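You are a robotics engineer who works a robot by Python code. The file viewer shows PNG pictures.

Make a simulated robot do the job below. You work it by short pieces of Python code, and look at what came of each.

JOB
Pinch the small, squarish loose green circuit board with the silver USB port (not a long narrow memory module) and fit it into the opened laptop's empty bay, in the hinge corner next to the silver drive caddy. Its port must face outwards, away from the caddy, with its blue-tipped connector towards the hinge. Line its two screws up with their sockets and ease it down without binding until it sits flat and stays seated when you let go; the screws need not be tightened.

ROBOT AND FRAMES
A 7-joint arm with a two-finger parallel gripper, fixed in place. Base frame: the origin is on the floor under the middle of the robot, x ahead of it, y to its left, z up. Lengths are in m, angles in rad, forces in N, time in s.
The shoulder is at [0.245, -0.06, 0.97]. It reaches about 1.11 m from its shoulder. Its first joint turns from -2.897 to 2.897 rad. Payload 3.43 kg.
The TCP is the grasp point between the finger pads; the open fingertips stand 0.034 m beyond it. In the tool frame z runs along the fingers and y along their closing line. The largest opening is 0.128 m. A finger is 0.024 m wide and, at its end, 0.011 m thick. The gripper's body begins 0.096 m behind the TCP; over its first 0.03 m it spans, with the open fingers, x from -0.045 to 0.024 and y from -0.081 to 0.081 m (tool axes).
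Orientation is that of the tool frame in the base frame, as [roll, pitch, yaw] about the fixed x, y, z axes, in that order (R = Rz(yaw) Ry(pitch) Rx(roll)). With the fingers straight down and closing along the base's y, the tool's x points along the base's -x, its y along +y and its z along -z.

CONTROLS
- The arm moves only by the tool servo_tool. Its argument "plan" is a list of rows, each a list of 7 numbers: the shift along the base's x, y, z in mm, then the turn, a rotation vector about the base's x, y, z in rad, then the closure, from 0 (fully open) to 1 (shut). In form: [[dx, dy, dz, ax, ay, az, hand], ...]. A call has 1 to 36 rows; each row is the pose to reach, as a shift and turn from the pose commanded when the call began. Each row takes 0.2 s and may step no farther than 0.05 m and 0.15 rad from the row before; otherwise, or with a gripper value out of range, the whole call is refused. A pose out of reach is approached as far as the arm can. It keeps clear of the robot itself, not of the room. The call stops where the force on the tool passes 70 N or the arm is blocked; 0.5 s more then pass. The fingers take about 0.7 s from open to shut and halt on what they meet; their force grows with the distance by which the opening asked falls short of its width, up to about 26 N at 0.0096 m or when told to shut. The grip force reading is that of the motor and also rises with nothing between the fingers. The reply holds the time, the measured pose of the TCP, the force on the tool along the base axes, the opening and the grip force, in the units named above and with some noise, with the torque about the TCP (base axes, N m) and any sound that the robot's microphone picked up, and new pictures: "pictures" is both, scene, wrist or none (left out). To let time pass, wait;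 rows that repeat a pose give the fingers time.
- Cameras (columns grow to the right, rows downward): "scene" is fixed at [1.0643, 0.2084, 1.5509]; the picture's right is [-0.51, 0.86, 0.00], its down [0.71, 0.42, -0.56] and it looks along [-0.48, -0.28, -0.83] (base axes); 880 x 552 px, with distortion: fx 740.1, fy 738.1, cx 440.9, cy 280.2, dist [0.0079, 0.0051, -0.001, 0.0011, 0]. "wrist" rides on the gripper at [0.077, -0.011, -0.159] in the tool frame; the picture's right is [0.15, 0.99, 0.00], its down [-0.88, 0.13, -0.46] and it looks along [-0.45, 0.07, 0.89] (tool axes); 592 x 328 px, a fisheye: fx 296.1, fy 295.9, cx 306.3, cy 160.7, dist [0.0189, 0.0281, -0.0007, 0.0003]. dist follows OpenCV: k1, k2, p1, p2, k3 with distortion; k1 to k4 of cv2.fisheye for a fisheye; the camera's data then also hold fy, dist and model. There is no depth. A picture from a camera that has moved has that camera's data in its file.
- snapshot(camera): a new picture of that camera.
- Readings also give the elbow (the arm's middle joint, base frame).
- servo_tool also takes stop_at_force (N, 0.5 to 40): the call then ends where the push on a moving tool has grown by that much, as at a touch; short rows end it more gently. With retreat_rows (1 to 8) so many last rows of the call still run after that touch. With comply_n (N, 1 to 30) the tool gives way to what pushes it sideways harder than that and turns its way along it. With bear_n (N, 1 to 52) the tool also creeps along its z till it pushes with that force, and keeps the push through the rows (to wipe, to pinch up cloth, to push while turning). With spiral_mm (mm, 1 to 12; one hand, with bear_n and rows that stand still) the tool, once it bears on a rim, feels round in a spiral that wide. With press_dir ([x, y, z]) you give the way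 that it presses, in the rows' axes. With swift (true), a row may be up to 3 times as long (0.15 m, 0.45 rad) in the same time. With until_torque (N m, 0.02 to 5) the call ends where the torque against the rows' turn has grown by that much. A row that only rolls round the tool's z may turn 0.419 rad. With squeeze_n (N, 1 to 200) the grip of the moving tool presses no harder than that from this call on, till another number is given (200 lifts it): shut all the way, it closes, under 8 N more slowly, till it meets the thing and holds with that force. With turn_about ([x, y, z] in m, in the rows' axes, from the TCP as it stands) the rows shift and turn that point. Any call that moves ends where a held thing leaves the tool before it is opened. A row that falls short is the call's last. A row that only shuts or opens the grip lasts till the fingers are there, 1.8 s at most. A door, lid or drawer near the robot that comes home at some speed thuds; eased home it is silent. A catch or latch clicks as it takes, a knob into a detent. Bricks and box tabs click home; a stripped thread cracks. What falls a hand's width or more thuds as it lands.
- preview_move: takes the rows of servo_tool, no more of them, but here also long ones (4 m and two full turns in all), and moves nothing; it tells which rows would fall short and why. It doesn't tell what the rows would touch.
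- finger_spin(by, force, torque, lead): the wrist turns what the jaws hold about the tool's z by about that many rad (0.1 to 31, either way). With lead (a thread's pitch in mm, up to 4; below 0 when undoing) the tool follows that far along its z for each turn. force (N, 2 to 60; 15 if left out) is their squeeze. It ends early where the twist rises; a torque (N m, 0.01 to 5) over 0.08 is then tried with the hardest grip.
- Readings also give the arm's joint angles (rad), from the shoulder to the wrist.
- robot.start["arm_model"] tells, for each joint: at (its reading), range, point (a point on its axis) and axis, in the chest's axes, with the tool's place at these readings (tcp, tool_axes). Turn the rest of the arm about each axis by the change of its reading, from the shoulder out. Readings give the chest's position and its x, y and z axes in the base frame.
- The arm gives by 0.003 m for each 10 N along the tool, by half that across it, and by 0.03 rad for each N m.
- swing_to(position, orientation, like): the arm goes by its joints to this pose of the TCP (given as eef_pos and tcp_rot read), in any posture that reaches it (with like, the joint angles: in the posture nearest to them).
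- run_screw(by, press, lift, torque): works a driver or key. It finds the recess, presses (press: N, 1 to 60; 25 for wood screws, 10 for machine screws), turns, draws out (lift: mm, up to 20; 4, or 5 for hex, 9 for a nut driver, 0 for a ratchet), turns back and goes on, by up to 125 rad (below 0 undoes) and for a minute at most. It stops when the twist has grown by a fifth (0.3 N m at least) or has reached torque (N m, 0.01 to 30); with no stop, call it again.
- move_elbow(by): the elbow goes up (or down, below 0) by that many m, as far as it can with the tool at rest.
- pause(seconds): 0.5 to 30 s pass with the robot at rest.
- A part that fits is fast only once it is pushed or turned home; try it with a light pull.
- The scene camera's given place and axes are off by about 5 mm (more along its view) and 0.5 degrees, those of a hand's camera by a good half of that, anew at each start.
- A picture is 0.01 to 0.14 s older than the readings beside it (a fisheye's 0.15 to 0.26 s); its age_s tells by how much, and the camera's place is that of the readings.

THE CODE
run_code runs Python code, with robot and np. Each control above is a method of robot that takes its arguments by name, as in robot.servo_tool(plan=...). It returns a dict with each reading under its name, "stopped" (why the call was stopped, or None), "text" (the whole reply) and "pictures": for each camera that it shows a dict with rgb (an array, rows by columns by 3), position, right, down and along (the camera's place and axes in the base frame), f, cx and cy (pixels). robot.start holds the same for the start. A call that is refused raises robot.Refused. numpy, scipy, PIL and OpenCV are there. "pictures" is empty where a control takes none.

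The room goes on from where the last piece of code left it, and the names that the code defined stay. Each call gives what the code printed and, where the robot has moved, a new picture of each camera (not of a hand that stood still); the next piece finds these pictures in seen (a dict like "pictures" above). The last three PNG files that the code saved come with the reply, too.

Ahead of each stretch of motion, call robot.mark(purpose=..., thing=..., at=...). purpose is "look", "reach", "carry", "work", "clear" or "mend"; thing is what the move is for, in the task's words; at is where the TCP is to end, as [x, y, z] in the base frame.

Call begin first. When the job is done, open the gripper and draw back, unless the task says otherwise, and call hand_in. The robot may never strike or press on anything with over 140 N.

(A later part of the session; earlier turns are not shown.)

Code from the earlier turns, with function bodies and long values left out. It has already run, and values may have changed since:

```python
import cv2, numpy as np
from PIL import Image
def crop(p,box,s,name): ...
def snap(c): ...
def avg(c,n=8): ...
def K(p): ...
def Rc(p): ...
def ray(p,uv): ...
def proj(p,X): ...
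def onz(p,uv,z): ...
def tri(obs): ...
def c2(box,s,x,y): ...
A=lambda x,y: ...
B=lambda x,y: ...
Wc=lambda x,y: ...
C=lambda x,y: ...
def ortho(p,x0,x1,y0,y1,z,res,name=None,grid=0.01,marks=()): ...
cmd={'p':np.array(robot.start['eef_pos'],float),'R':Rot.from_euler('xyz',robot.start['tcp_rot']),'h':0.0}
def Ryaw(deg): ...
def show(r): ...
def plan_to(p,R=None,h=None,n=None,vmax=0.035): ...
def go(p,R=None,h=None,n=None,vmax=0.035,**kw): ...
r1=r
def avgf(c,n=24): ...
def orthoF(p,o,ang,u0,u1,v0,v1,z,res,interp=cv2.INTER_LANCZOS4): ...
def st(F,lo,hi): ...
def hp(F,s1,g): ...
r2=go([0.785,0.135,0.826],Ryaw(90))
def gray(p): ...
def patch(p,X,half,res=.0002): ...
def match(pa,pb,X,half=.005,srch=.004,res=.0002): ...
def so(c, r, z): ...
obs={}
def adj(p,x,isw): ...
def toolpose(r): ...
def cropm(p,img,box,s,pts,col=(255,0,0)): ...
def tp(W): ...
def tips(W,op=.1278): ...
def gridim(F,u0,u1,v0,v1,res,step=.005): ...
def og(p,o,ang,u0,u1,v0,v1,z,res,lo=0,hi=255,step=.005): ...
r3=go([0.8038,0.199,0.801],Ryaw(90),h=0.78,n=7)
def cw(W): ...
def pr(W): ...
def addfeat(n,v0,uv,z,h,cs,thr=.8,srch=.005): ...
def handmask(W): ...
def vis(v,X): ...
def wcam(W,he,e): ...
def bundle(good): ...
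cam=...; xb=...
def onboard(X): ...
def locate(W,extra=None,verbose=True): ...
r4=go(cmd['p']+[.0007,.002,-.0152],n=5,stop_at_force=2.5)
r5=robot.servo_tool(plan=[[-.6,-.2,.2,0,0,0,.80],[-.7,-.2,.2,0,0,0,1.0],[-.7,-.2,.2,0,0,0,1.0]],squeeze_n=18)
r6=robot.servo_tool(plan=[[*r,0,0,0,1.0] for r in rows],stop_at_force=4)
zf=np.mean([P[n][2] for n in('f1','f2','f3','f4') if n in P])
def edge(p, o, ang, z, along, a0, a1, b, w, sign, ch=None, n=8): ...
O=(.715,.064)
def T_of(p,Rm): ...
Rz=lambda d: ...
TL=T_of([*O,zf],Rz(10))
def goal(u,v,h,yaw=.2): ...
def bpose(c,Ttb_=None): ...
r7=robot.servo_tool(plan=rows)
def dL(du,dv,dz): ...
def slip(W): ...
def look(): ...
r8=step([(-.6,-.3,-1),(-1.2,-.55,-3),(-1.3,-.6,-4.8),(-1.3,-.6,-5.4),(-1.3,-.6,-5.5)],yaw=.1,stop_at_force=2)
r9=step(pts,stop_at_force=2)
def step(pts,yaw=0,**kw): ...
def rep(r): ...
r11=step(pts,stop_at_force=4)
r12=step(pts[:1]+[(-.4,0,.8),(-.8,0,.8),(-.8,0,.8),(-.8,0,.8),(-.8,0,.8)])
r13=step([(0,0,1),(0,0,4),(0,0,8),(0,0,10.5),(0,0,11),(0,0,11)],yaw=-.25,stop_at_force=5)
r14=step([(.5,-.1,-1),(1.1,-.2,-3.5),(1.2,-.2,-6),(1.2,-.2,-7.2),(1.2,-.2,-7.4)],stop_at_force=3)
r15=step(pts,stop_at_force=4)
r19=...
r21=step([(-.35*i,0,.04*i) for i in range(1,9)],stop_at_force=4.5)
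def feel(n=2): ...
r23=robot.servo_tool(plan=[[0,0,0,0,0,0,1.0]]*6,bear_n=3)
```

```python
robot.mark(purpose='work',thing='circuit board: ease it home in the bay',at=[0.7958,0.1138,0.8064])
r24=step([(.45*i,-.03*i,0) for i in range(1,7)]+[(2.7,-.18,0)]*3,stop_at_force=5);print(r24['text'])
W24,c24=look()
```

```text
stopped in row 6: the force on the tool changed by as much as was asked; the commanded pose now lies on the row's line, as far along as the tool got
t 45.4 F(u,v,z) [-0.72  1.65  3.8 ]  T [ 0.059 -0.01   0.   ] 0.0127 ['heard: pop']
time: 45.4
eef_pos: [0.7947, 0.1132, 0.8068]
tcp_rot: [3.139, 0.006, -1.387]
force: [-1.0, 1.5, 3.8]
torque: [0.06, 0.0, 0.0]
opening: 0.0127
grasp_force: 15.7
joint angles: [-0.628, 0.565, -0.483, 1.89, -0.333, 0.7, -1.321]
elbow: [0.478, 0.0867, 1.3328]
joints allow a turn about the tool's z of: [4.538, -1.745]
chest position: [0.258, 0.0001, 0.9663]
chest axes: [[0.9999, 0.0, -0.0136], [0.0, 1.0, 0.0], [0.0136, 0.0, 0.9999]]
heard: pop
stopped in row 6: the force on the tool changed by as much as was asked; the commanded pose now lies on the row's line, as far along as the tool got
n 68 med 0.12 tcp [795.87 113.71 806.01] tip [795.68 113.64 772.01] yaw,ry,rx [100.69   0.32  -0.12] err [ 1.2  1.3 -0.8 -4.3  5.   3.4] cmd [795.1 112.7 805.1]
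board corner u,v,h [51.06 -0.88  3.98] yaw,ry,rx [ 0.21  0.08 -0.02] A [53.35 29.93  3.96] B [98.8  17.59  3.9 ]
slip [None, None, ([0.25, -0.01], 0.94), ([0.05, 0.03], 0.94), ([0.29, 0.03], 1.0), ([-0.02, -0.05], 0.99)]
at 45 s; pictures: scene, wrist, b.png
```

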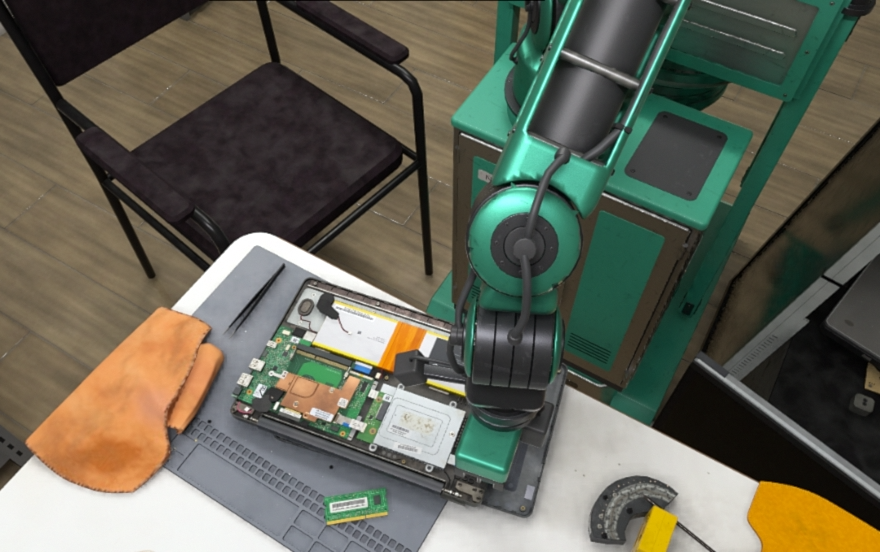

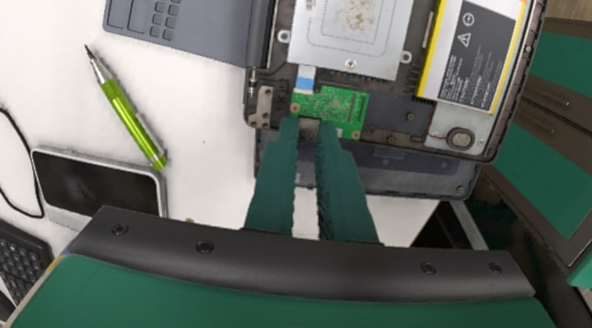

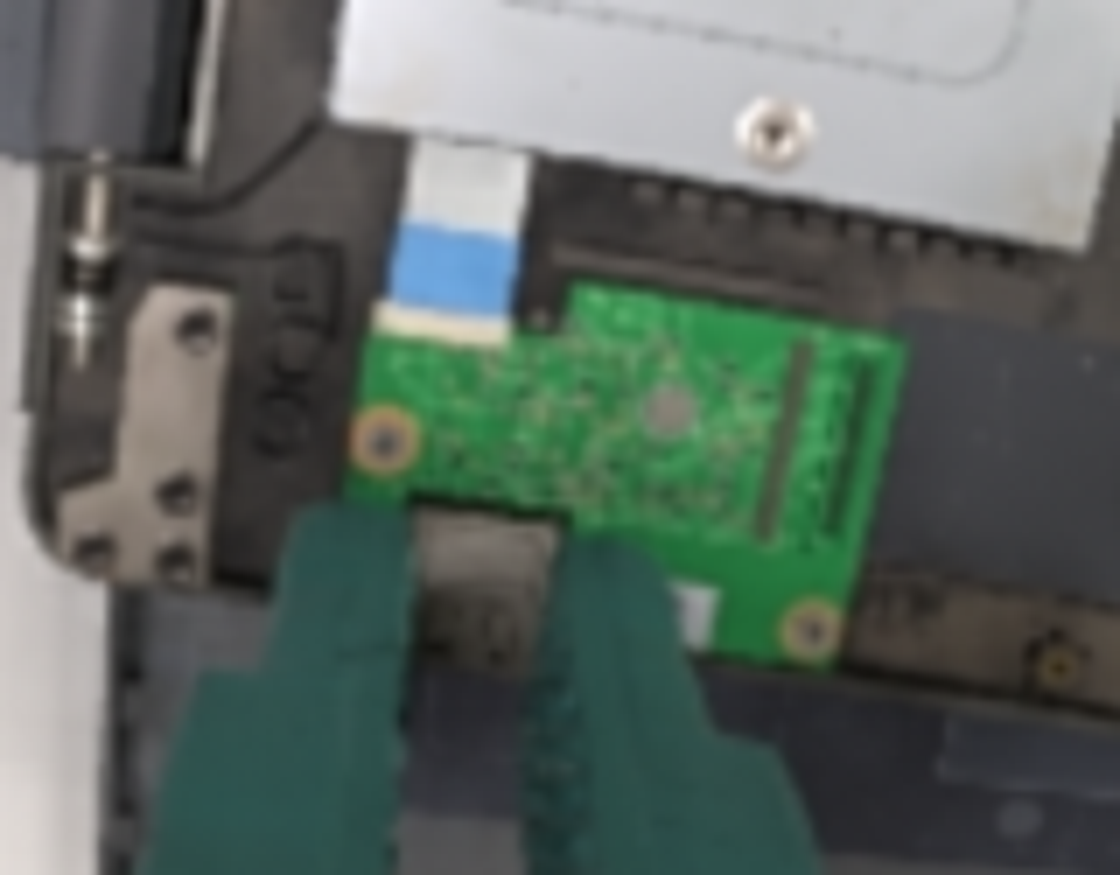

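```python
print([r.get('heard') for r in(r1,r2,r3,r4,r5,r6,r7,r8,r9,r11,r12,r13,r14,r15,r19,r21,r23,r24)])
r25=step([(0,.03*i,.2*i) for i in range(1,13)],stop_at_force=3.3);print(r25['text'])
W25,c25=look()
```

```text
[None, None, None, None, None, None, None, None, 'snap', None, 'pop', None, None, None, 'snap', 'pop', 'snap', 'pop']
t 47.9 F(u,v,z) [ 0.25  0.26 -0.4 ]  T [-0.002 -0.01   0.04 ] 0.0127 []
time: 47.9
eef_pos: [0.793, 0.1109, 0.809]
tcp_rot: [3.139, 0.004, -1.387]
force: [0.2, 0.3, -0.4]
torque: [0.0, -0.01, 0.04]
opening: 0.0127
grasp_force: 16.0
joint angles: [-0.632, 0.56, -0.483, 1.894, -0.33, 0.702, -1.323]
elbow: [0.4775, 0.0861, 1.338]
joints allow a turn about the tool's z of: [4.538, -1.745]
chest position: [0.2582, 0.0001, 0.9662]
chest axes: [[0.9999, 0.0, -0.0138], [0.0, 1.0, 0.0], [0.0138, 0.0, 0.9999]]
n 66 med 0.12 tcp [794.49 113.56 807.72] tip [794.29 113.44 773.72] yaw,ry,rx [100.68   0.34  -0.19] err [ 1.9  2.  -0.4 -3.9  3.1  0.3] cmd [795.1 113.  807.5]
board corner u,v,h [49.64 -0.83  5.75] yaw,ry,rx [ 0.19  0.11 -0.09] A [51.94 29.98  5.7 ] B [97.38 17.64  5.63]
slip [None, None, ([0.3, -0.06], 0.92), ([0.04, 0.03], 0.94), ([0.31, 0.01], 0.99), ([-0.01, -0.07], 0.99)]
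at 48 s; pictures: scene, wrist, b.png
```

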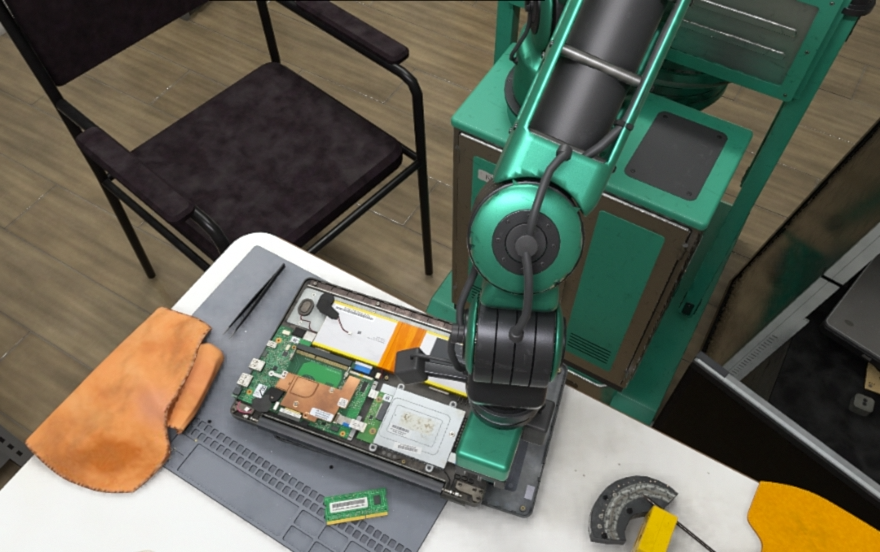

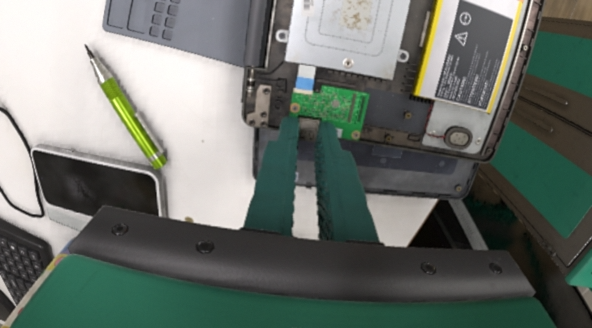

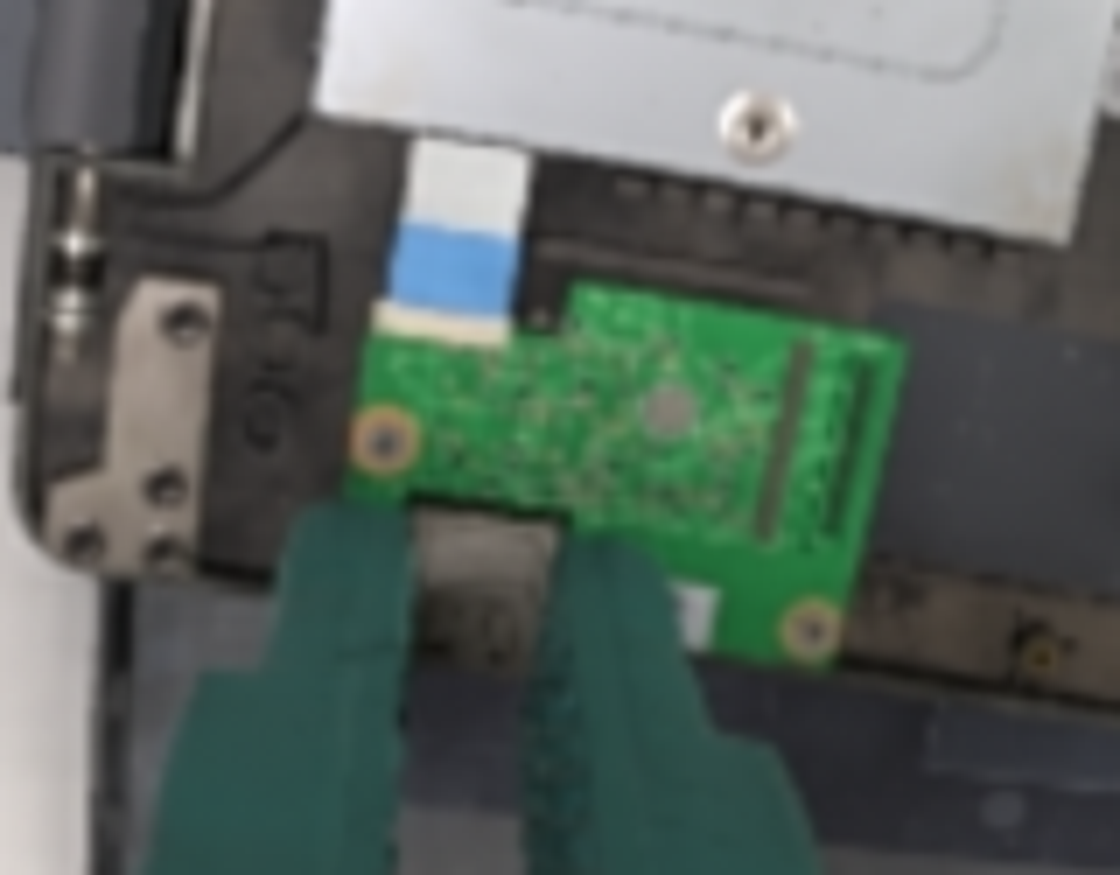

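```python
robot.mark(purpose='work',thing='circuit board: ease it home in the bay',at=[0.7958,0.1138,0.8065])
r26=step([(.4,0,0),(.8,0,-.15),(1,0,-.35),(1,0,-.55),(1,0,-.75),(1,0,-.95),(1,0,-1.15),(1,0,-1.15),(1,0,-1.15)],stop_at_force=2.5);print(r26['text'])
W26,c26=look()
```

```text
t 49.9 F(u,v,z) [ 0.23 -1.12 -0.24] mean T [-0.033 -0.014  0.   ] 0.0127 []
time: 49.9
eef_pos: [0.7942, 0.1134, 0.8083]
tcp_rot: [3.139, 0.003, -1.386]
force: [0.7, -0.7, 1.1]
mean force: [0.42, -1.06, -0.24]
torque: [-0.03, -0.02, 0.0]
opening: 0.0127
grasp_force: 15.5
joint angles: [-0.632, 0.564, -0.483, 1.888, -0.33, 0.703, -1.319]
elbow: [0.4771, 0.0884, 1.3359]
joints allow a turn about the tool's z of: [4.538, -1.92]
chest position: [0.2581, 0.0001, 0.9662]
chest axes: [[0.9999, 0.0, -0.0138], [0.0, 1.0, 0.0], [0.0138, 0.0, 0.9999]]
n 70 med 0.13 tcp [795.61 114.56 806.99] tip [795.42 114.38 773.  ] yaw,ry,rx [100.64   0.32  -0.29] err [ 1.7  2.2 -1.  -4.2  2.6  1.3] cmd [796.  113.2 806.4]
board corner u,v,h [50.9  -0.08  5.09] yaw,ry,rx [ 0.16  0.12 -0.19] A [53.22 30.73  4.98] B [98.65 18.35  4.93]
slip [None, None, ([0.3, -0.07], 0.91), ([0.06, 0.03], 0.93), ([0.3, 0.01], 0.99), ([-0.02, -0.07], 0.99)]
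at 50 s; pictures: scene, wrist, b.png
```

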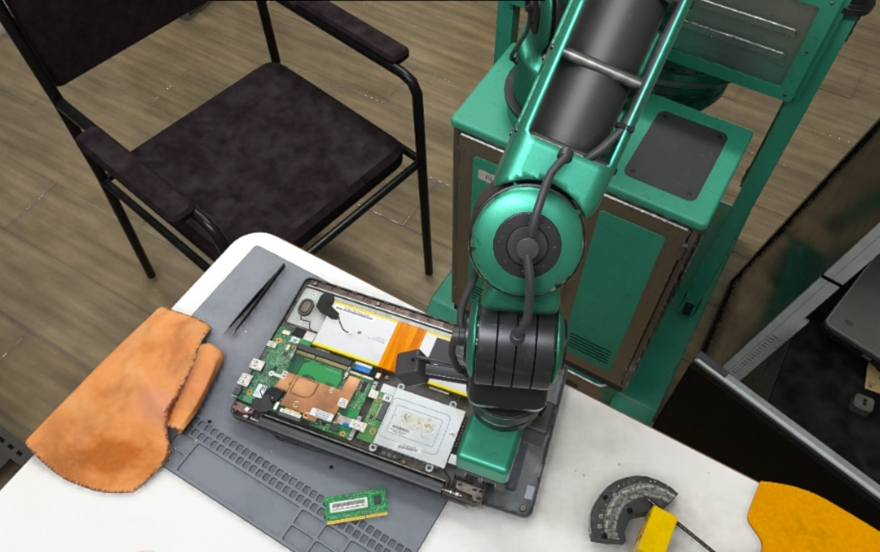

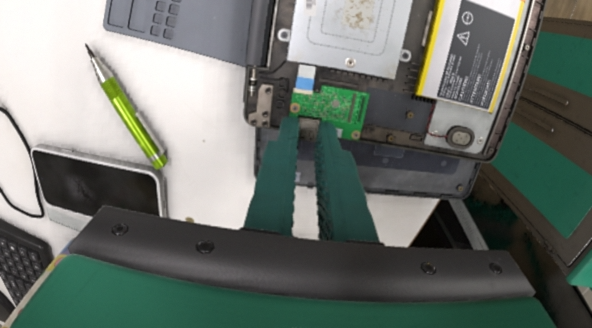

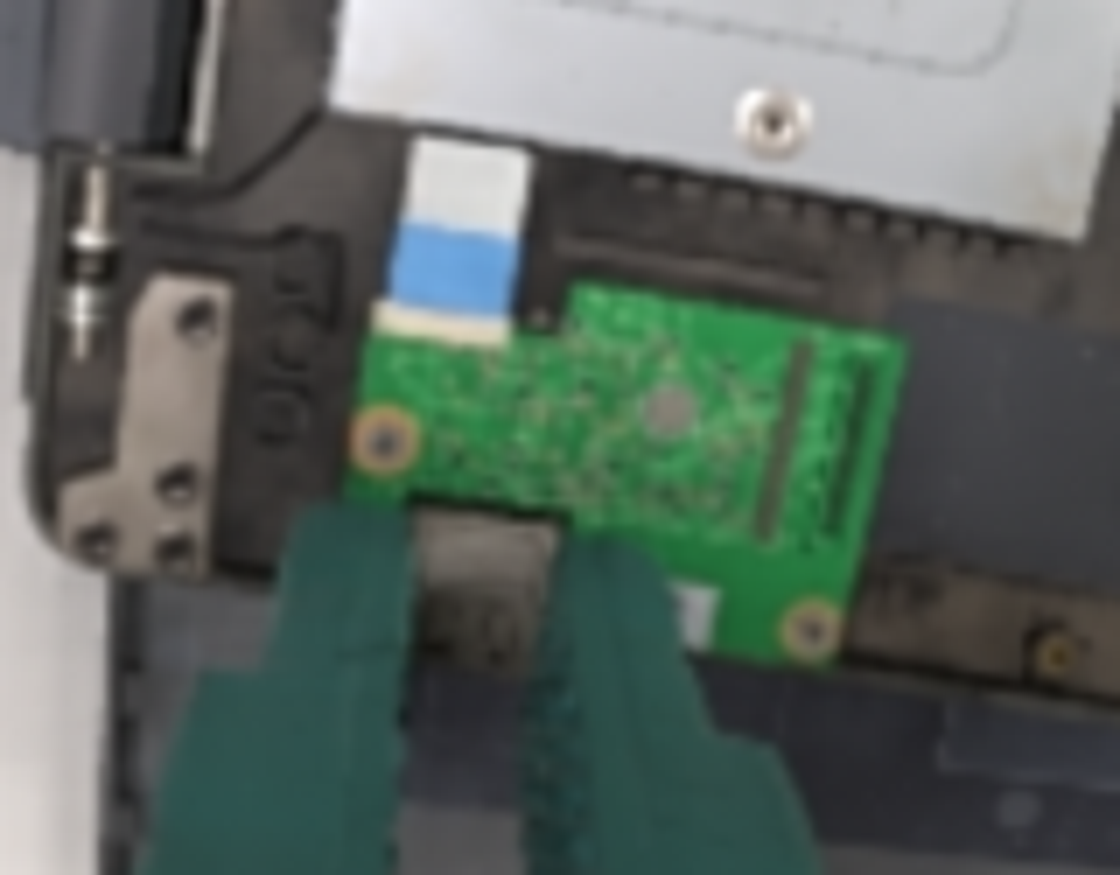

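```python
r27=step([(.05,-.3,0),(.1,-.6,-.1),(.15,-.7,-.25),(.15,-.7,-.4),(.15,-.7,-.4),(.15,-.7,-.4)],stop_at_force=2.5);print(r27['text'])
W27,c27=look()
```

```text
t 51.3 F(u,v,z) [0.02 0.03 0.85] mean T [0.017 0.038 0.01 ] 0.0127 []
time: 51.3
eef_pos: [0.7946, 0.1132, 0.8068]
tcp_rot: [3.137, 0.005, -1.388]
force: [0.1, 0.6, 0.7]
mean force: [0.02, 0.03, 0.85]
torque: [0.01, 0.04, 0.01]
opening: 0.0127
grasp_force: 15.8
joint angles: [-0.63, 0.564, -0.482, 1.888, -0.332, 0.703, -1.321]
elbow: [0.4752, 0.0894, 1.3387]
joints allow a turn about the tool's z of: [4.538, -1.92]
chest position: [0.2581, 0.0001, 0.9662]
chest axes: [[0.9999, 0.0, -0.0138], [0.0, 1.0, 0.0], [0.0138, 0.0, 0.9999]]
n 68 med 0.12 tcp [795.85 113.89 806.94] tip [795.62 113.77 772.94] yaw,ry,rx [100.62   0.38  -0.19] err [ 1.9  0.7 -1.  -5.4  3.9  0.6] cmd [796.3 112.5 806. ]
board corner u,v,h [50.98 -0.7   5.  ] yaw,ry,rx [ 0.14  0.15 -0.09] A [53.31 30.11  4.94] B [98.74 17.72  4.84]
slip [None, None, ([0.29, -0.09], 0.91), ([0.04, 0.04], 0.93), ([0.31, 0.01], 1.0), ([-0.02, -0.07], 0.99)]
at 51 s; pictures: scene, wrist, b.png
```

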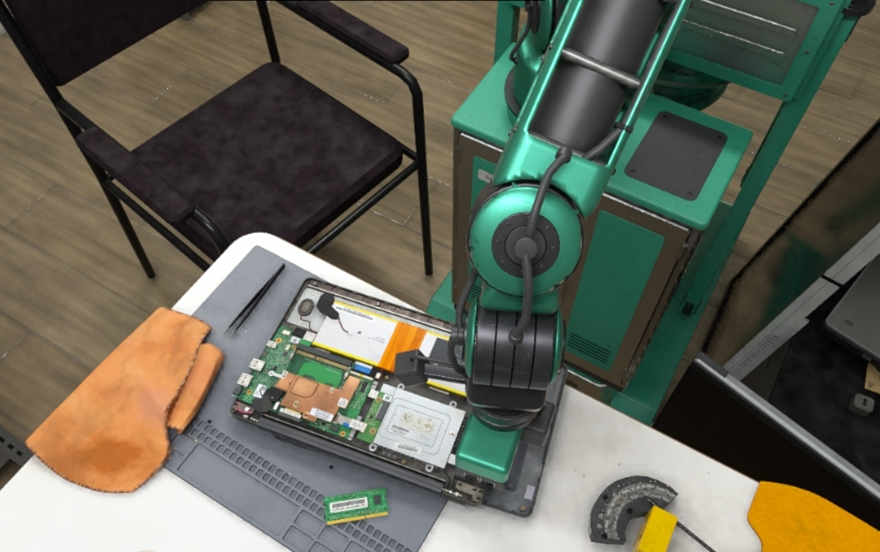

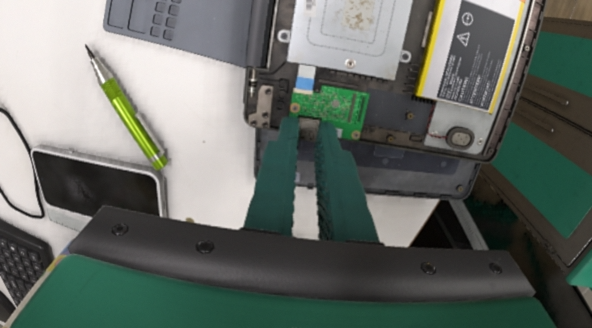

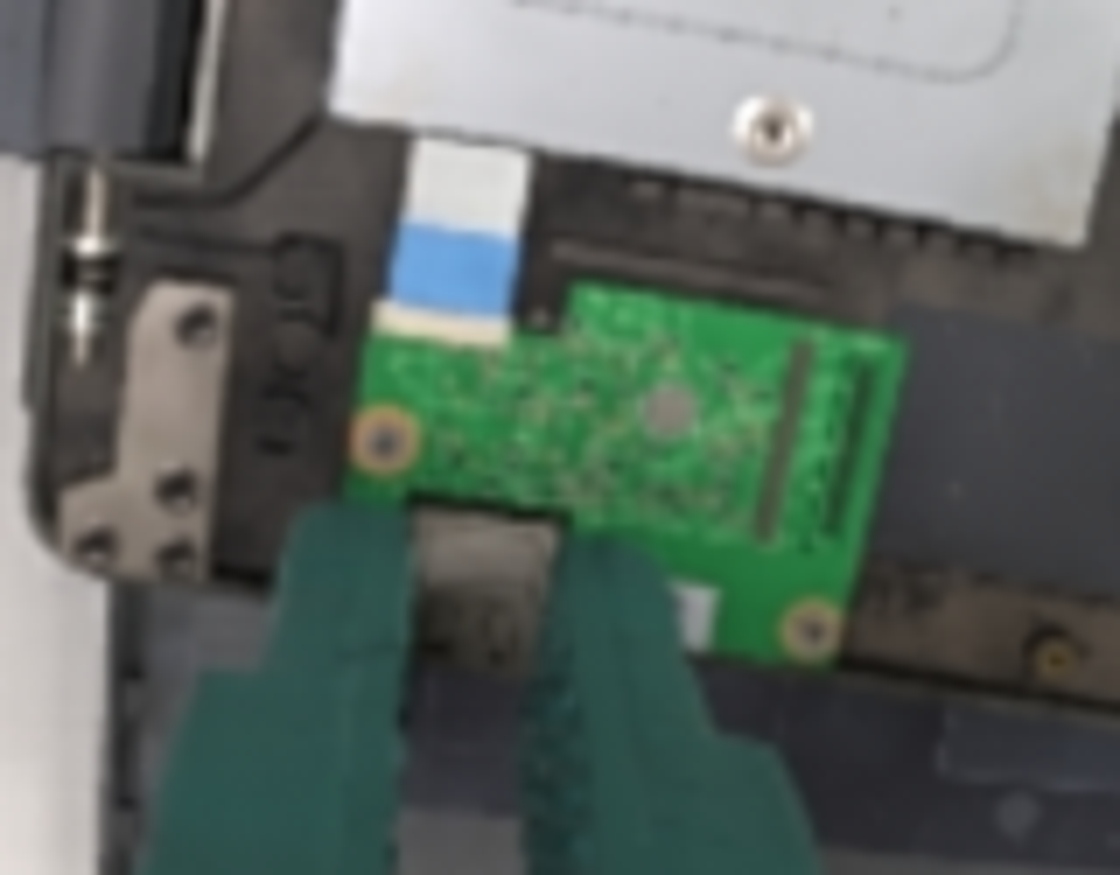

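```python
r28=step([(0,0,-.15*i) for i in range(1,8)]+[(0,0,-1.05)]*2,stop_at_force=2.5);print(r28['text'])
W28,c28=look()
```

```text
stopped in row 7: the force on the tool changed by as much as was asked; the commanded pose now lies on the row's line, as far along as the tool got
t 53.3 F(u,v,z) [0.03 1.92 1.3 ]  T [ 0.021  0.006 -0.02 ] 0.0127 ['heard: snap']
time: 53.3
eef_pos: [0.794, 0.1116, 0.8072]
tcp_rot: [3.139, 0.005, -1.388]
force: [-0.3, 1.9, 1.3]
torque: [0.02, 0.01, -0.02]
opening: 0.0127
grasp_force: 16.1
joint angles: [-0.628, 0.565, -0.482, 1.888, -0.333, 0.702, -1.321]
elbow: [0.4784, 0.0856, 1.3374]
joints allow a turn about the tool's z of: [4.538, -1.745]
chest position: [0.2581, 0.0002, 0.9663]
chest axes: [[0.9999, 0.0, -0.0137], [0.0, 1.0, -0.0001], [0.0137, 0.0001, 0.9999]]
heard: snap
stopped in row 7: the force on the tool changed by as much as was asked; the commanded pose now lies on the row's line, as far along as the tool got
n 68 med 0.12 tcp [795.9  113.92 806.06] tip [795.7  113.8  772.07] yaw,ry,rx [100.61   0.34  -0.2 ] err [ 0.5  2.2 -0.5 -4.6  2.9  2.9] cmd [796.3 112.5 805. ]
board corner u,v,h [51.05 -0.67  4.1 ] yaw,ry,rx [ 0.13  0.12 -0.1 ] A [53.38 30.13  4.05] B [98.81 17.73  3.97]
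slip [None, None, ([0.28, -0.08], 0.92), ([0.06, 0.01], 0.94), ([0.31, 0.02], 1.0), ([-0.01, -0.07], 0.99)]
at 53 s; pictures: scene, wrist, b.png
```

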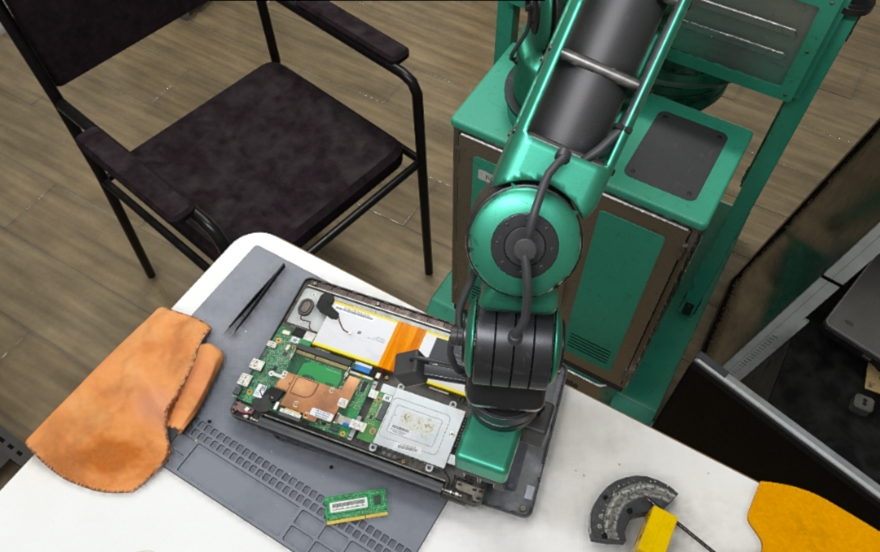

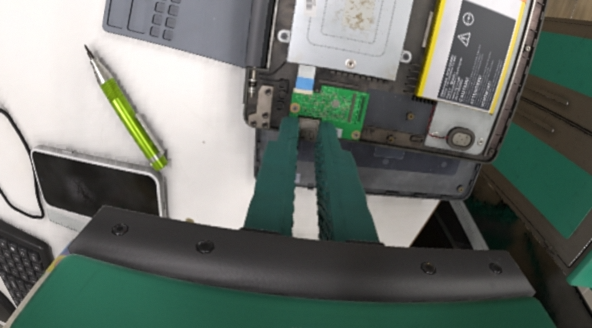

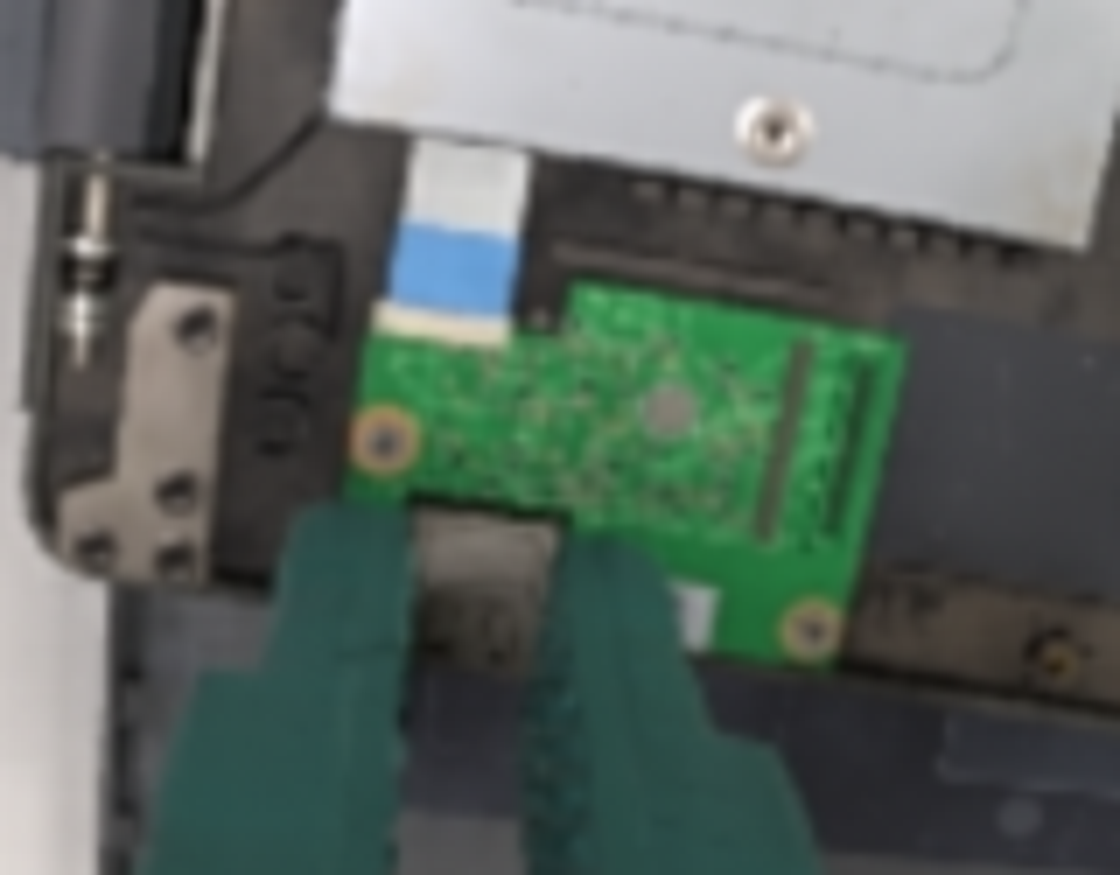

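```python
robot.mark(purpose='clear',thing='small green circuit board with the USB port',at=[0.7959,0.1139,0.8061])
r29=robot.servo_tool(plan=[[0,0,0,0,0,0,.88],[0,0,0,0,0,0,.83]]);cmd['h']=.83;print(r29['text'])
W29,c29=look()
```

```text
time: 54.0
eef_pos: [0.794, 0.1116, 0.8073]
tcp_rot: [3.137, 0.007, -1.386]
force: [-0.6, -1.1, 1.3]
mean force: [-0.44, 1.26, 0.73]
torque: [0.02, -0.04, -0.02]
opening: 0.0216
grasp_force: 0.2
joint angles: [-0.625, 0.565, -0.482, 1.888, -0.335, 0.703, -1.321]
elbow: [0.4836, 0.0852, 1.3331]
joints allow a turn about the tool's z of: [4.538, -1.745]
chest position: [0.2581, 0.0001, 0.9663]
chest axes: [[0.9999, 0.0, -0.0137], [0.0, 1.0, 0.0], [0.0137, 0.0, 0.9999]]
n 61 med 0.13 tcp [796.16 112.93 806.04] tip [795.87 112.88 772.04] yaw,ry,rx [100.54   0.48  -0.08] err [ 1.7  0.8 -0.4 -5.1  3.8  0.7] cmd [796.3 112.5 805. ]
board corner u,v,h [51.02 -1.56  4.07] yaw,ry,rx [0.06 0.23 0.04] A [53.39 29.24  4.08] B [98.8  16.79  3.89]
slip [None, None, ([0.31, 0.89], 0.91), ([0.07, 0.97], 0.91), ([0.3, 0.92], 0.99), ([-0.02, 0.68], 0.95)]
at 54 s; pictures: scene, wrist, b.png
```

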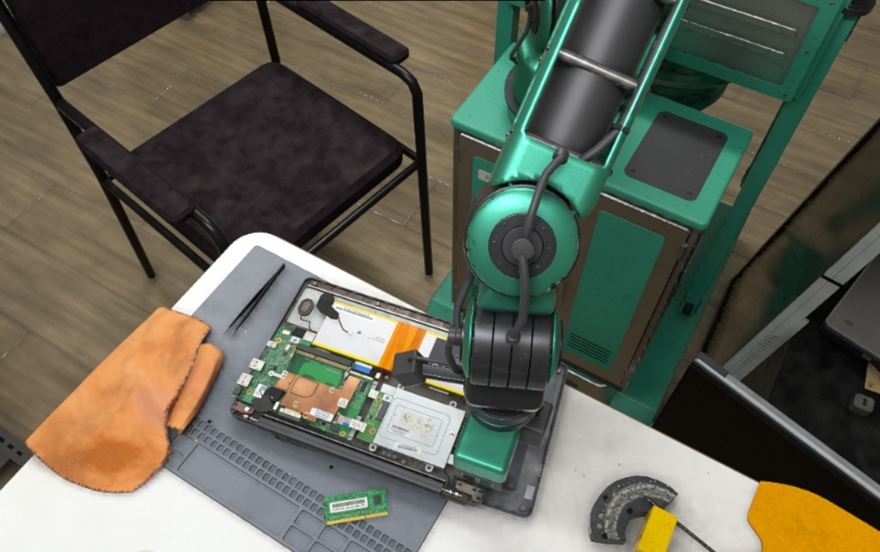

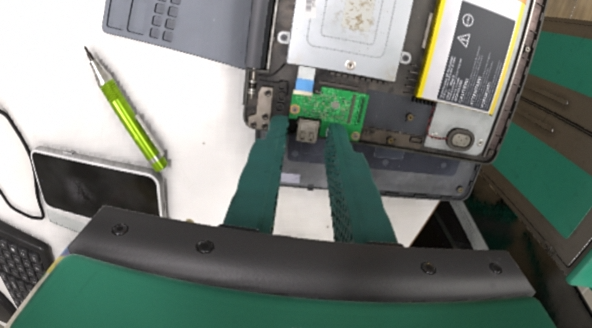

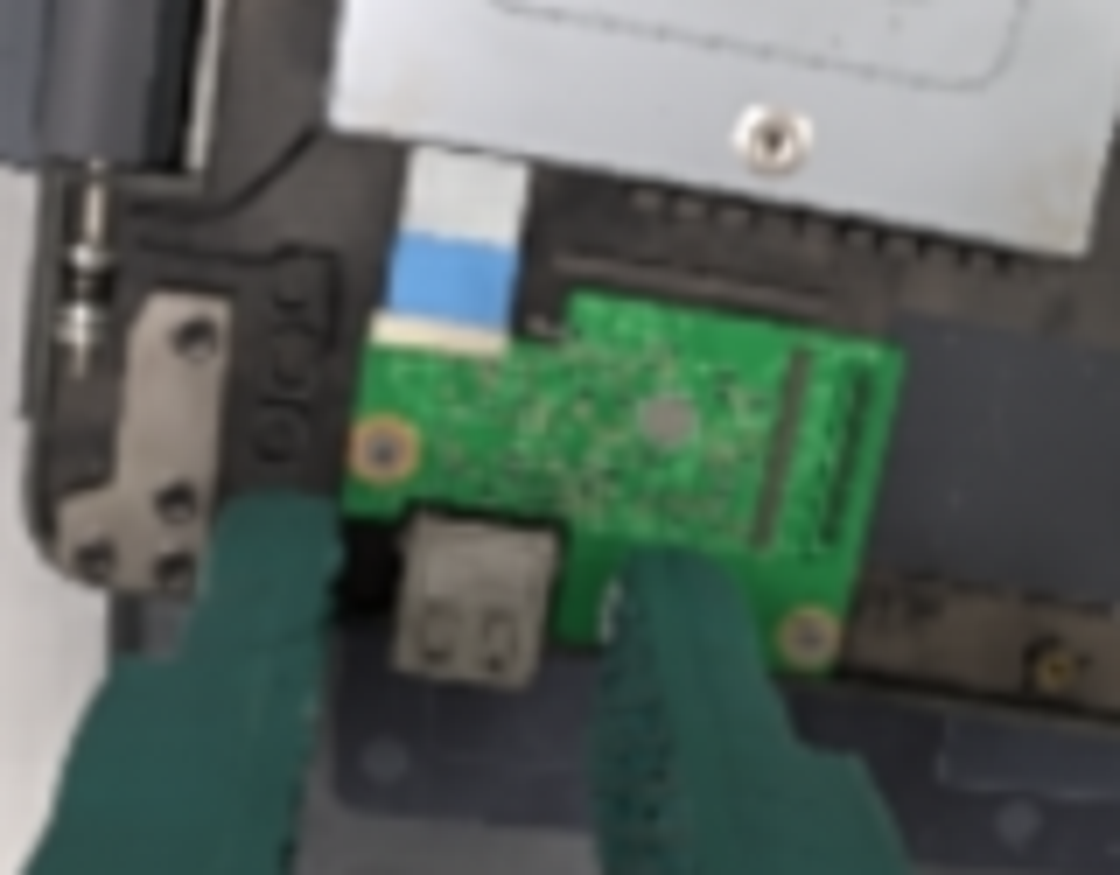

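```python
robot.mark(purpose='clear',thing='small green circuit board with the USB port',at=[0.711,0.1125,0.895])
rows=[[0,0,3,.83],[0,0,12,.83],[-2,0,27,.8],[-12,0,45,.65],[-30,0,62,.45],[-52,0,76,.25],[-71,0,85,.1],[-82,0,89,0],[-85,0,90,0]]
r30=robot.servo_tool(plan=[[*r[:3],0,0,0,r[3]] for r in rows]);print(r30['text']);cmd['p']=cmd['p']+[-.085,0,.09];cmd['h']=0
r31=robot.pause(seconds=1.0);print(r31.get('heard'))
W30=avgf('wrist',20);S30=avgf('scene',20);c30=locate(W30);cS=adj(S30,xb[:6],0)
Tg=TL@T_of([.0513,-.0007,.0041],Rz(.15))
for n,(a,b,h,hw) in {'chip':(.0215,.011,.0005,.005),'slot':(.007,.011,0,.005),'qr':(.0185,.0315,0,.004),'B':(.0478,.0183,0,.003),'A':(.0024,.0308,0,.003),'ribbon':(.0435,0,.0013,.005),'port':(.037,.033,.0046,.005)}.items():
    X=(Tg@[a,b,h,1])[:3];o=[(cS,proj(cS,X))];sc=[]
    for c in(c30,c29):
        m,s=match(cS,c,X,hw,.003);sc.append(round(float(s),2))
        if s>.75:o.append((c,m))
    if len(o)>1:
        Y,e=tri(o);print(n,sc,'off',np.round(Rz(10).T@(Y-X)*1000,2),np.abs(e).max())
Image.fromarray(np.hstack([og(c,O,10,.04,.125,-.018,.044,zf+.0041,.0001,0,h) for c,h in((c30,220),(cS,200))])).save('a.png')
crop(S30,(210,250,680,552),3,'b.png')
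```

```text
time: 56.1
eef_pos: [0.7102, 0.1127, 0.8971]
tcp_rot: [-3.141, 0.006, -1.385]
force: [0.7, -0.2, 0.4]
torque: [-0.02, -0.01, -0.02]
opening: 0.1281
grasp_force: 0.1
joint angles: [-0.761, 0.281, -0.503, 2.059, -0.197, 0.81, -1.335]
elbow: [0.3747, 0.0382, 1.3951]
joints allow a turn about the tool's z of: [4.363, -1.745]
chest position: [0.2581, 0.0001, 0.9663]
chest axes: [[0.9999, 0.0, -0.0137], [0.0, 1.0, 0.0], [0.0137, 0.0, 0.9999]]
None
n 76 med 0.13 tcp [711.54 114.16 897.06] tip [711.35 113.96 863.06] yaw,ry,rx [100.73   0.32  -0.34] err [ 1.   1.1 -0.2 -8.8  4.6  2.8] cmd [711.3 112.5 895. ]
chip [0.49, 0.88] off [0.47 0.07 1.07] 0.1
slot [0.63, 0.82] off [0.13 0.08 0.54] 0.1
qr [0.96, 0.63] off [0.19 0.13 0.63] 0.1
B [0.68, 0.9] off [0.53 0.18 1.69] 0.1
A [0.91, 0.84] off [ 0.3  -0.02  0.73] 0.2
ribbon [0.94, 0.96] off [0.28 0.26 1.01] 0.2
port [0.93, 0.85] off [0.31 0.16 0.93] 0.1
at 57 s; pictures: scene, wrist, a.png, b.png
```

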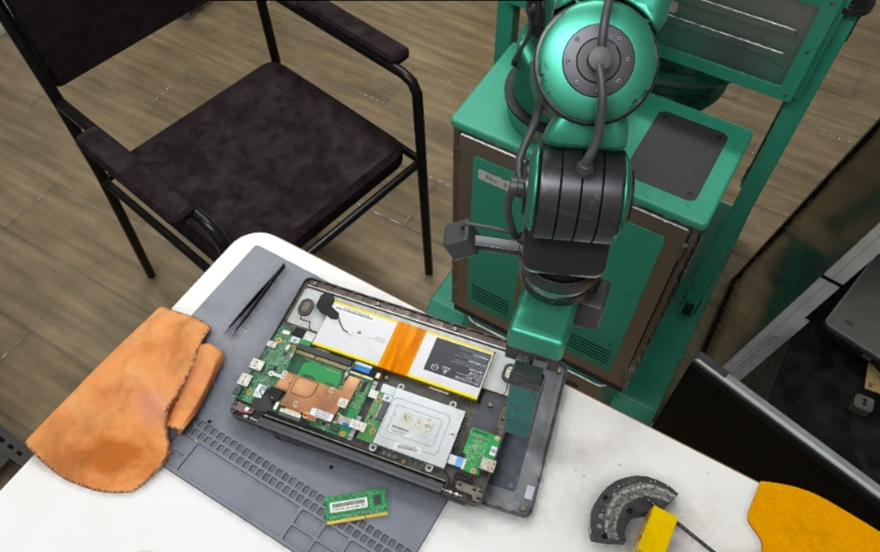

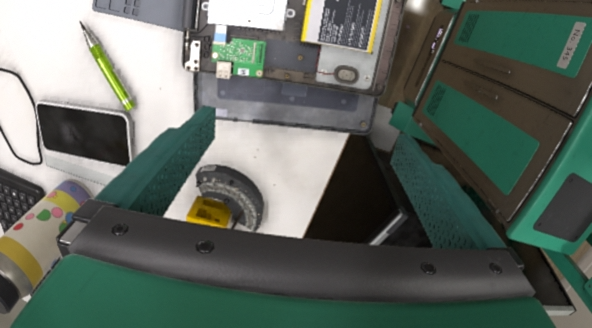

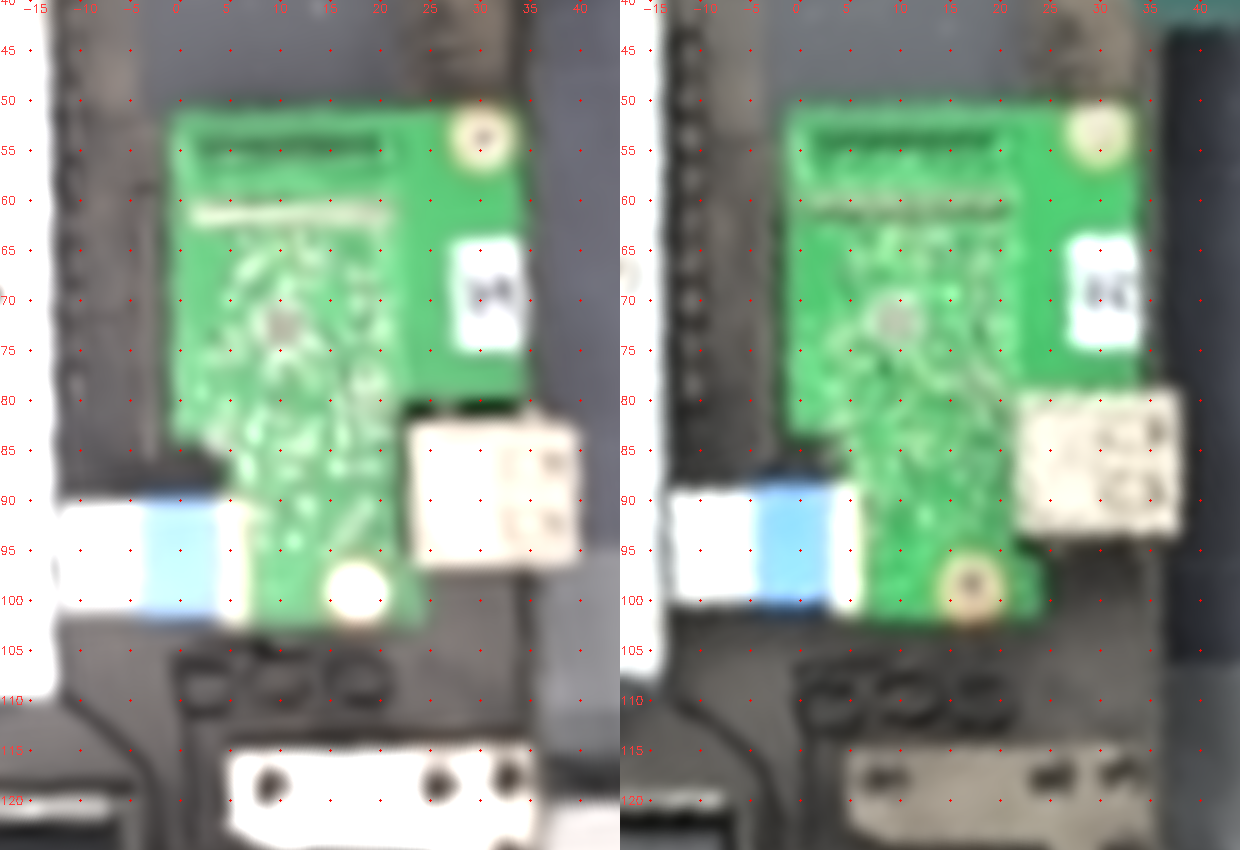

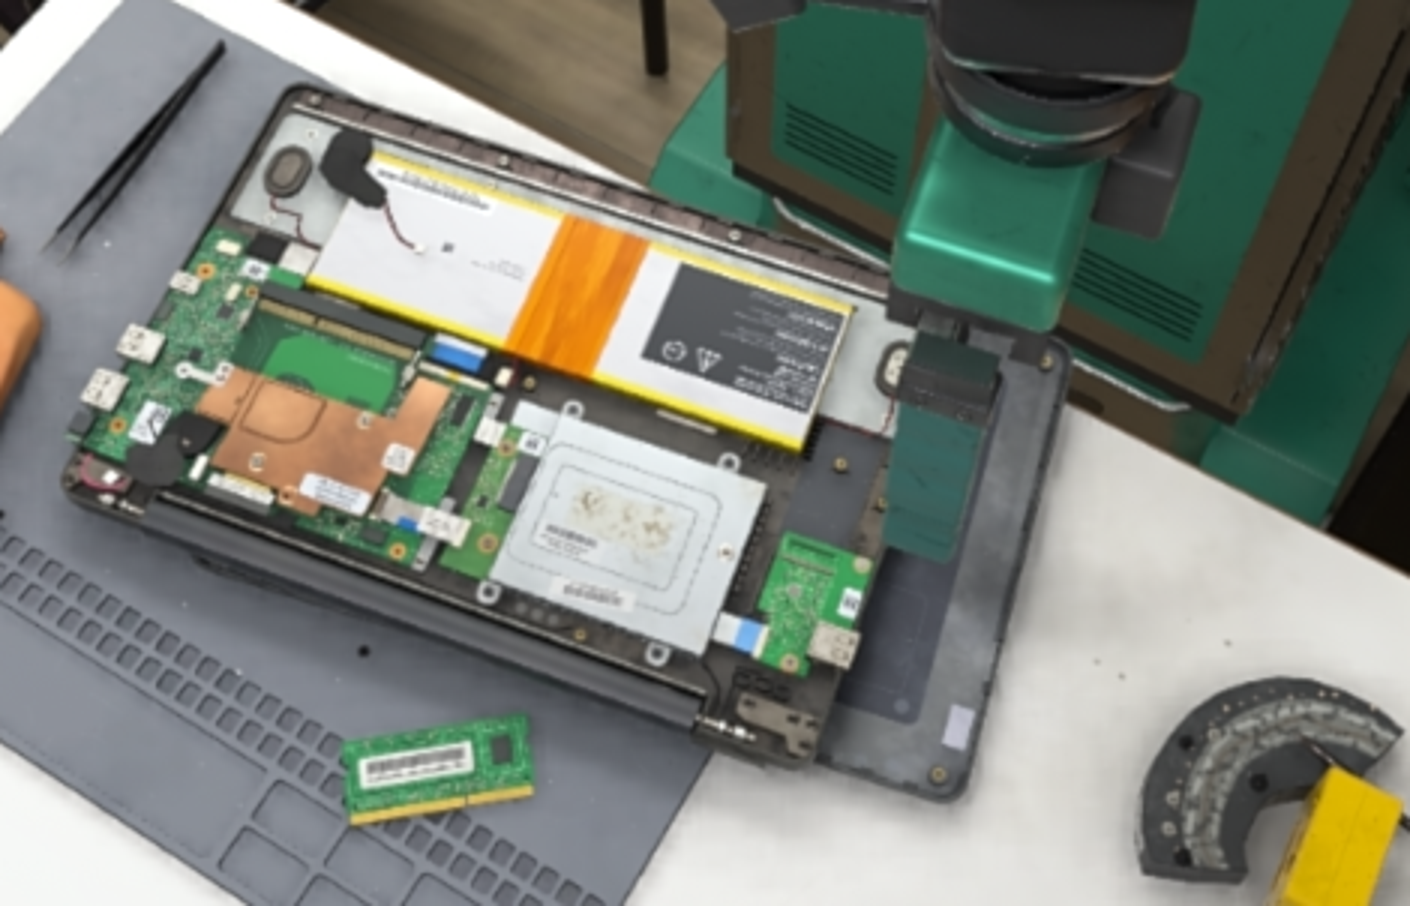

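```python
for n in('h1','h2','cad','tab2','tab1','post1'):
    X=tri([(cam[v],obs[n][v]) for v in obs[n]])[0];o=[]
    for c,ref in((cS,cam['S']),(c30,cam['W2']),(c29,cam['W2'])):
        m,s=match(ref,c,X,.004,.003)
        if s>.7:o.append((c,m))
    if len(o)>1:
        Y,e=tri(o);print(n,len(o),np.round(Rz(10).T@(Y-X)*1000,2),np.abs(e).max())
# board against its pose at the snap (laptop-fixed frame)
for a,b,h in((.0215,.011,.0005),(.007,.011,0),(.0435,0,.0013),(.008,.021,0),(.045,.016,0)):
    X=(Tg@[a,b,h,1])[:3];m,s=match(c28,c29,X,.004,.003);print(np.round((onz(c29,m,X[2])-X)[:2]*1000,2),round(float(s),2))
```

```text
h1 3 [-0.09 -0.22  0.33] 0.1
h2 3 [-0.1  -0.22  0.45] 0.2
cad 3 [-0.06 -0.22  0.27] 0.2
tab2 3 [-0.01 -0.16  0.63] 0.2
post1 3 [ 0.11 -0.1   0.42] 0.2
[-0.04 -0.09] 0.96
[ 0.09 -0.3 ] 0.98
[-0.12 -0.07] 0.98
[ 0.02 -0.16] 0.97
[-0.06 -0.06] 0.98
at 57 s; pictures: none, as the robot has not moved
```

Request:
hand_in()

```text
Handed in.
```

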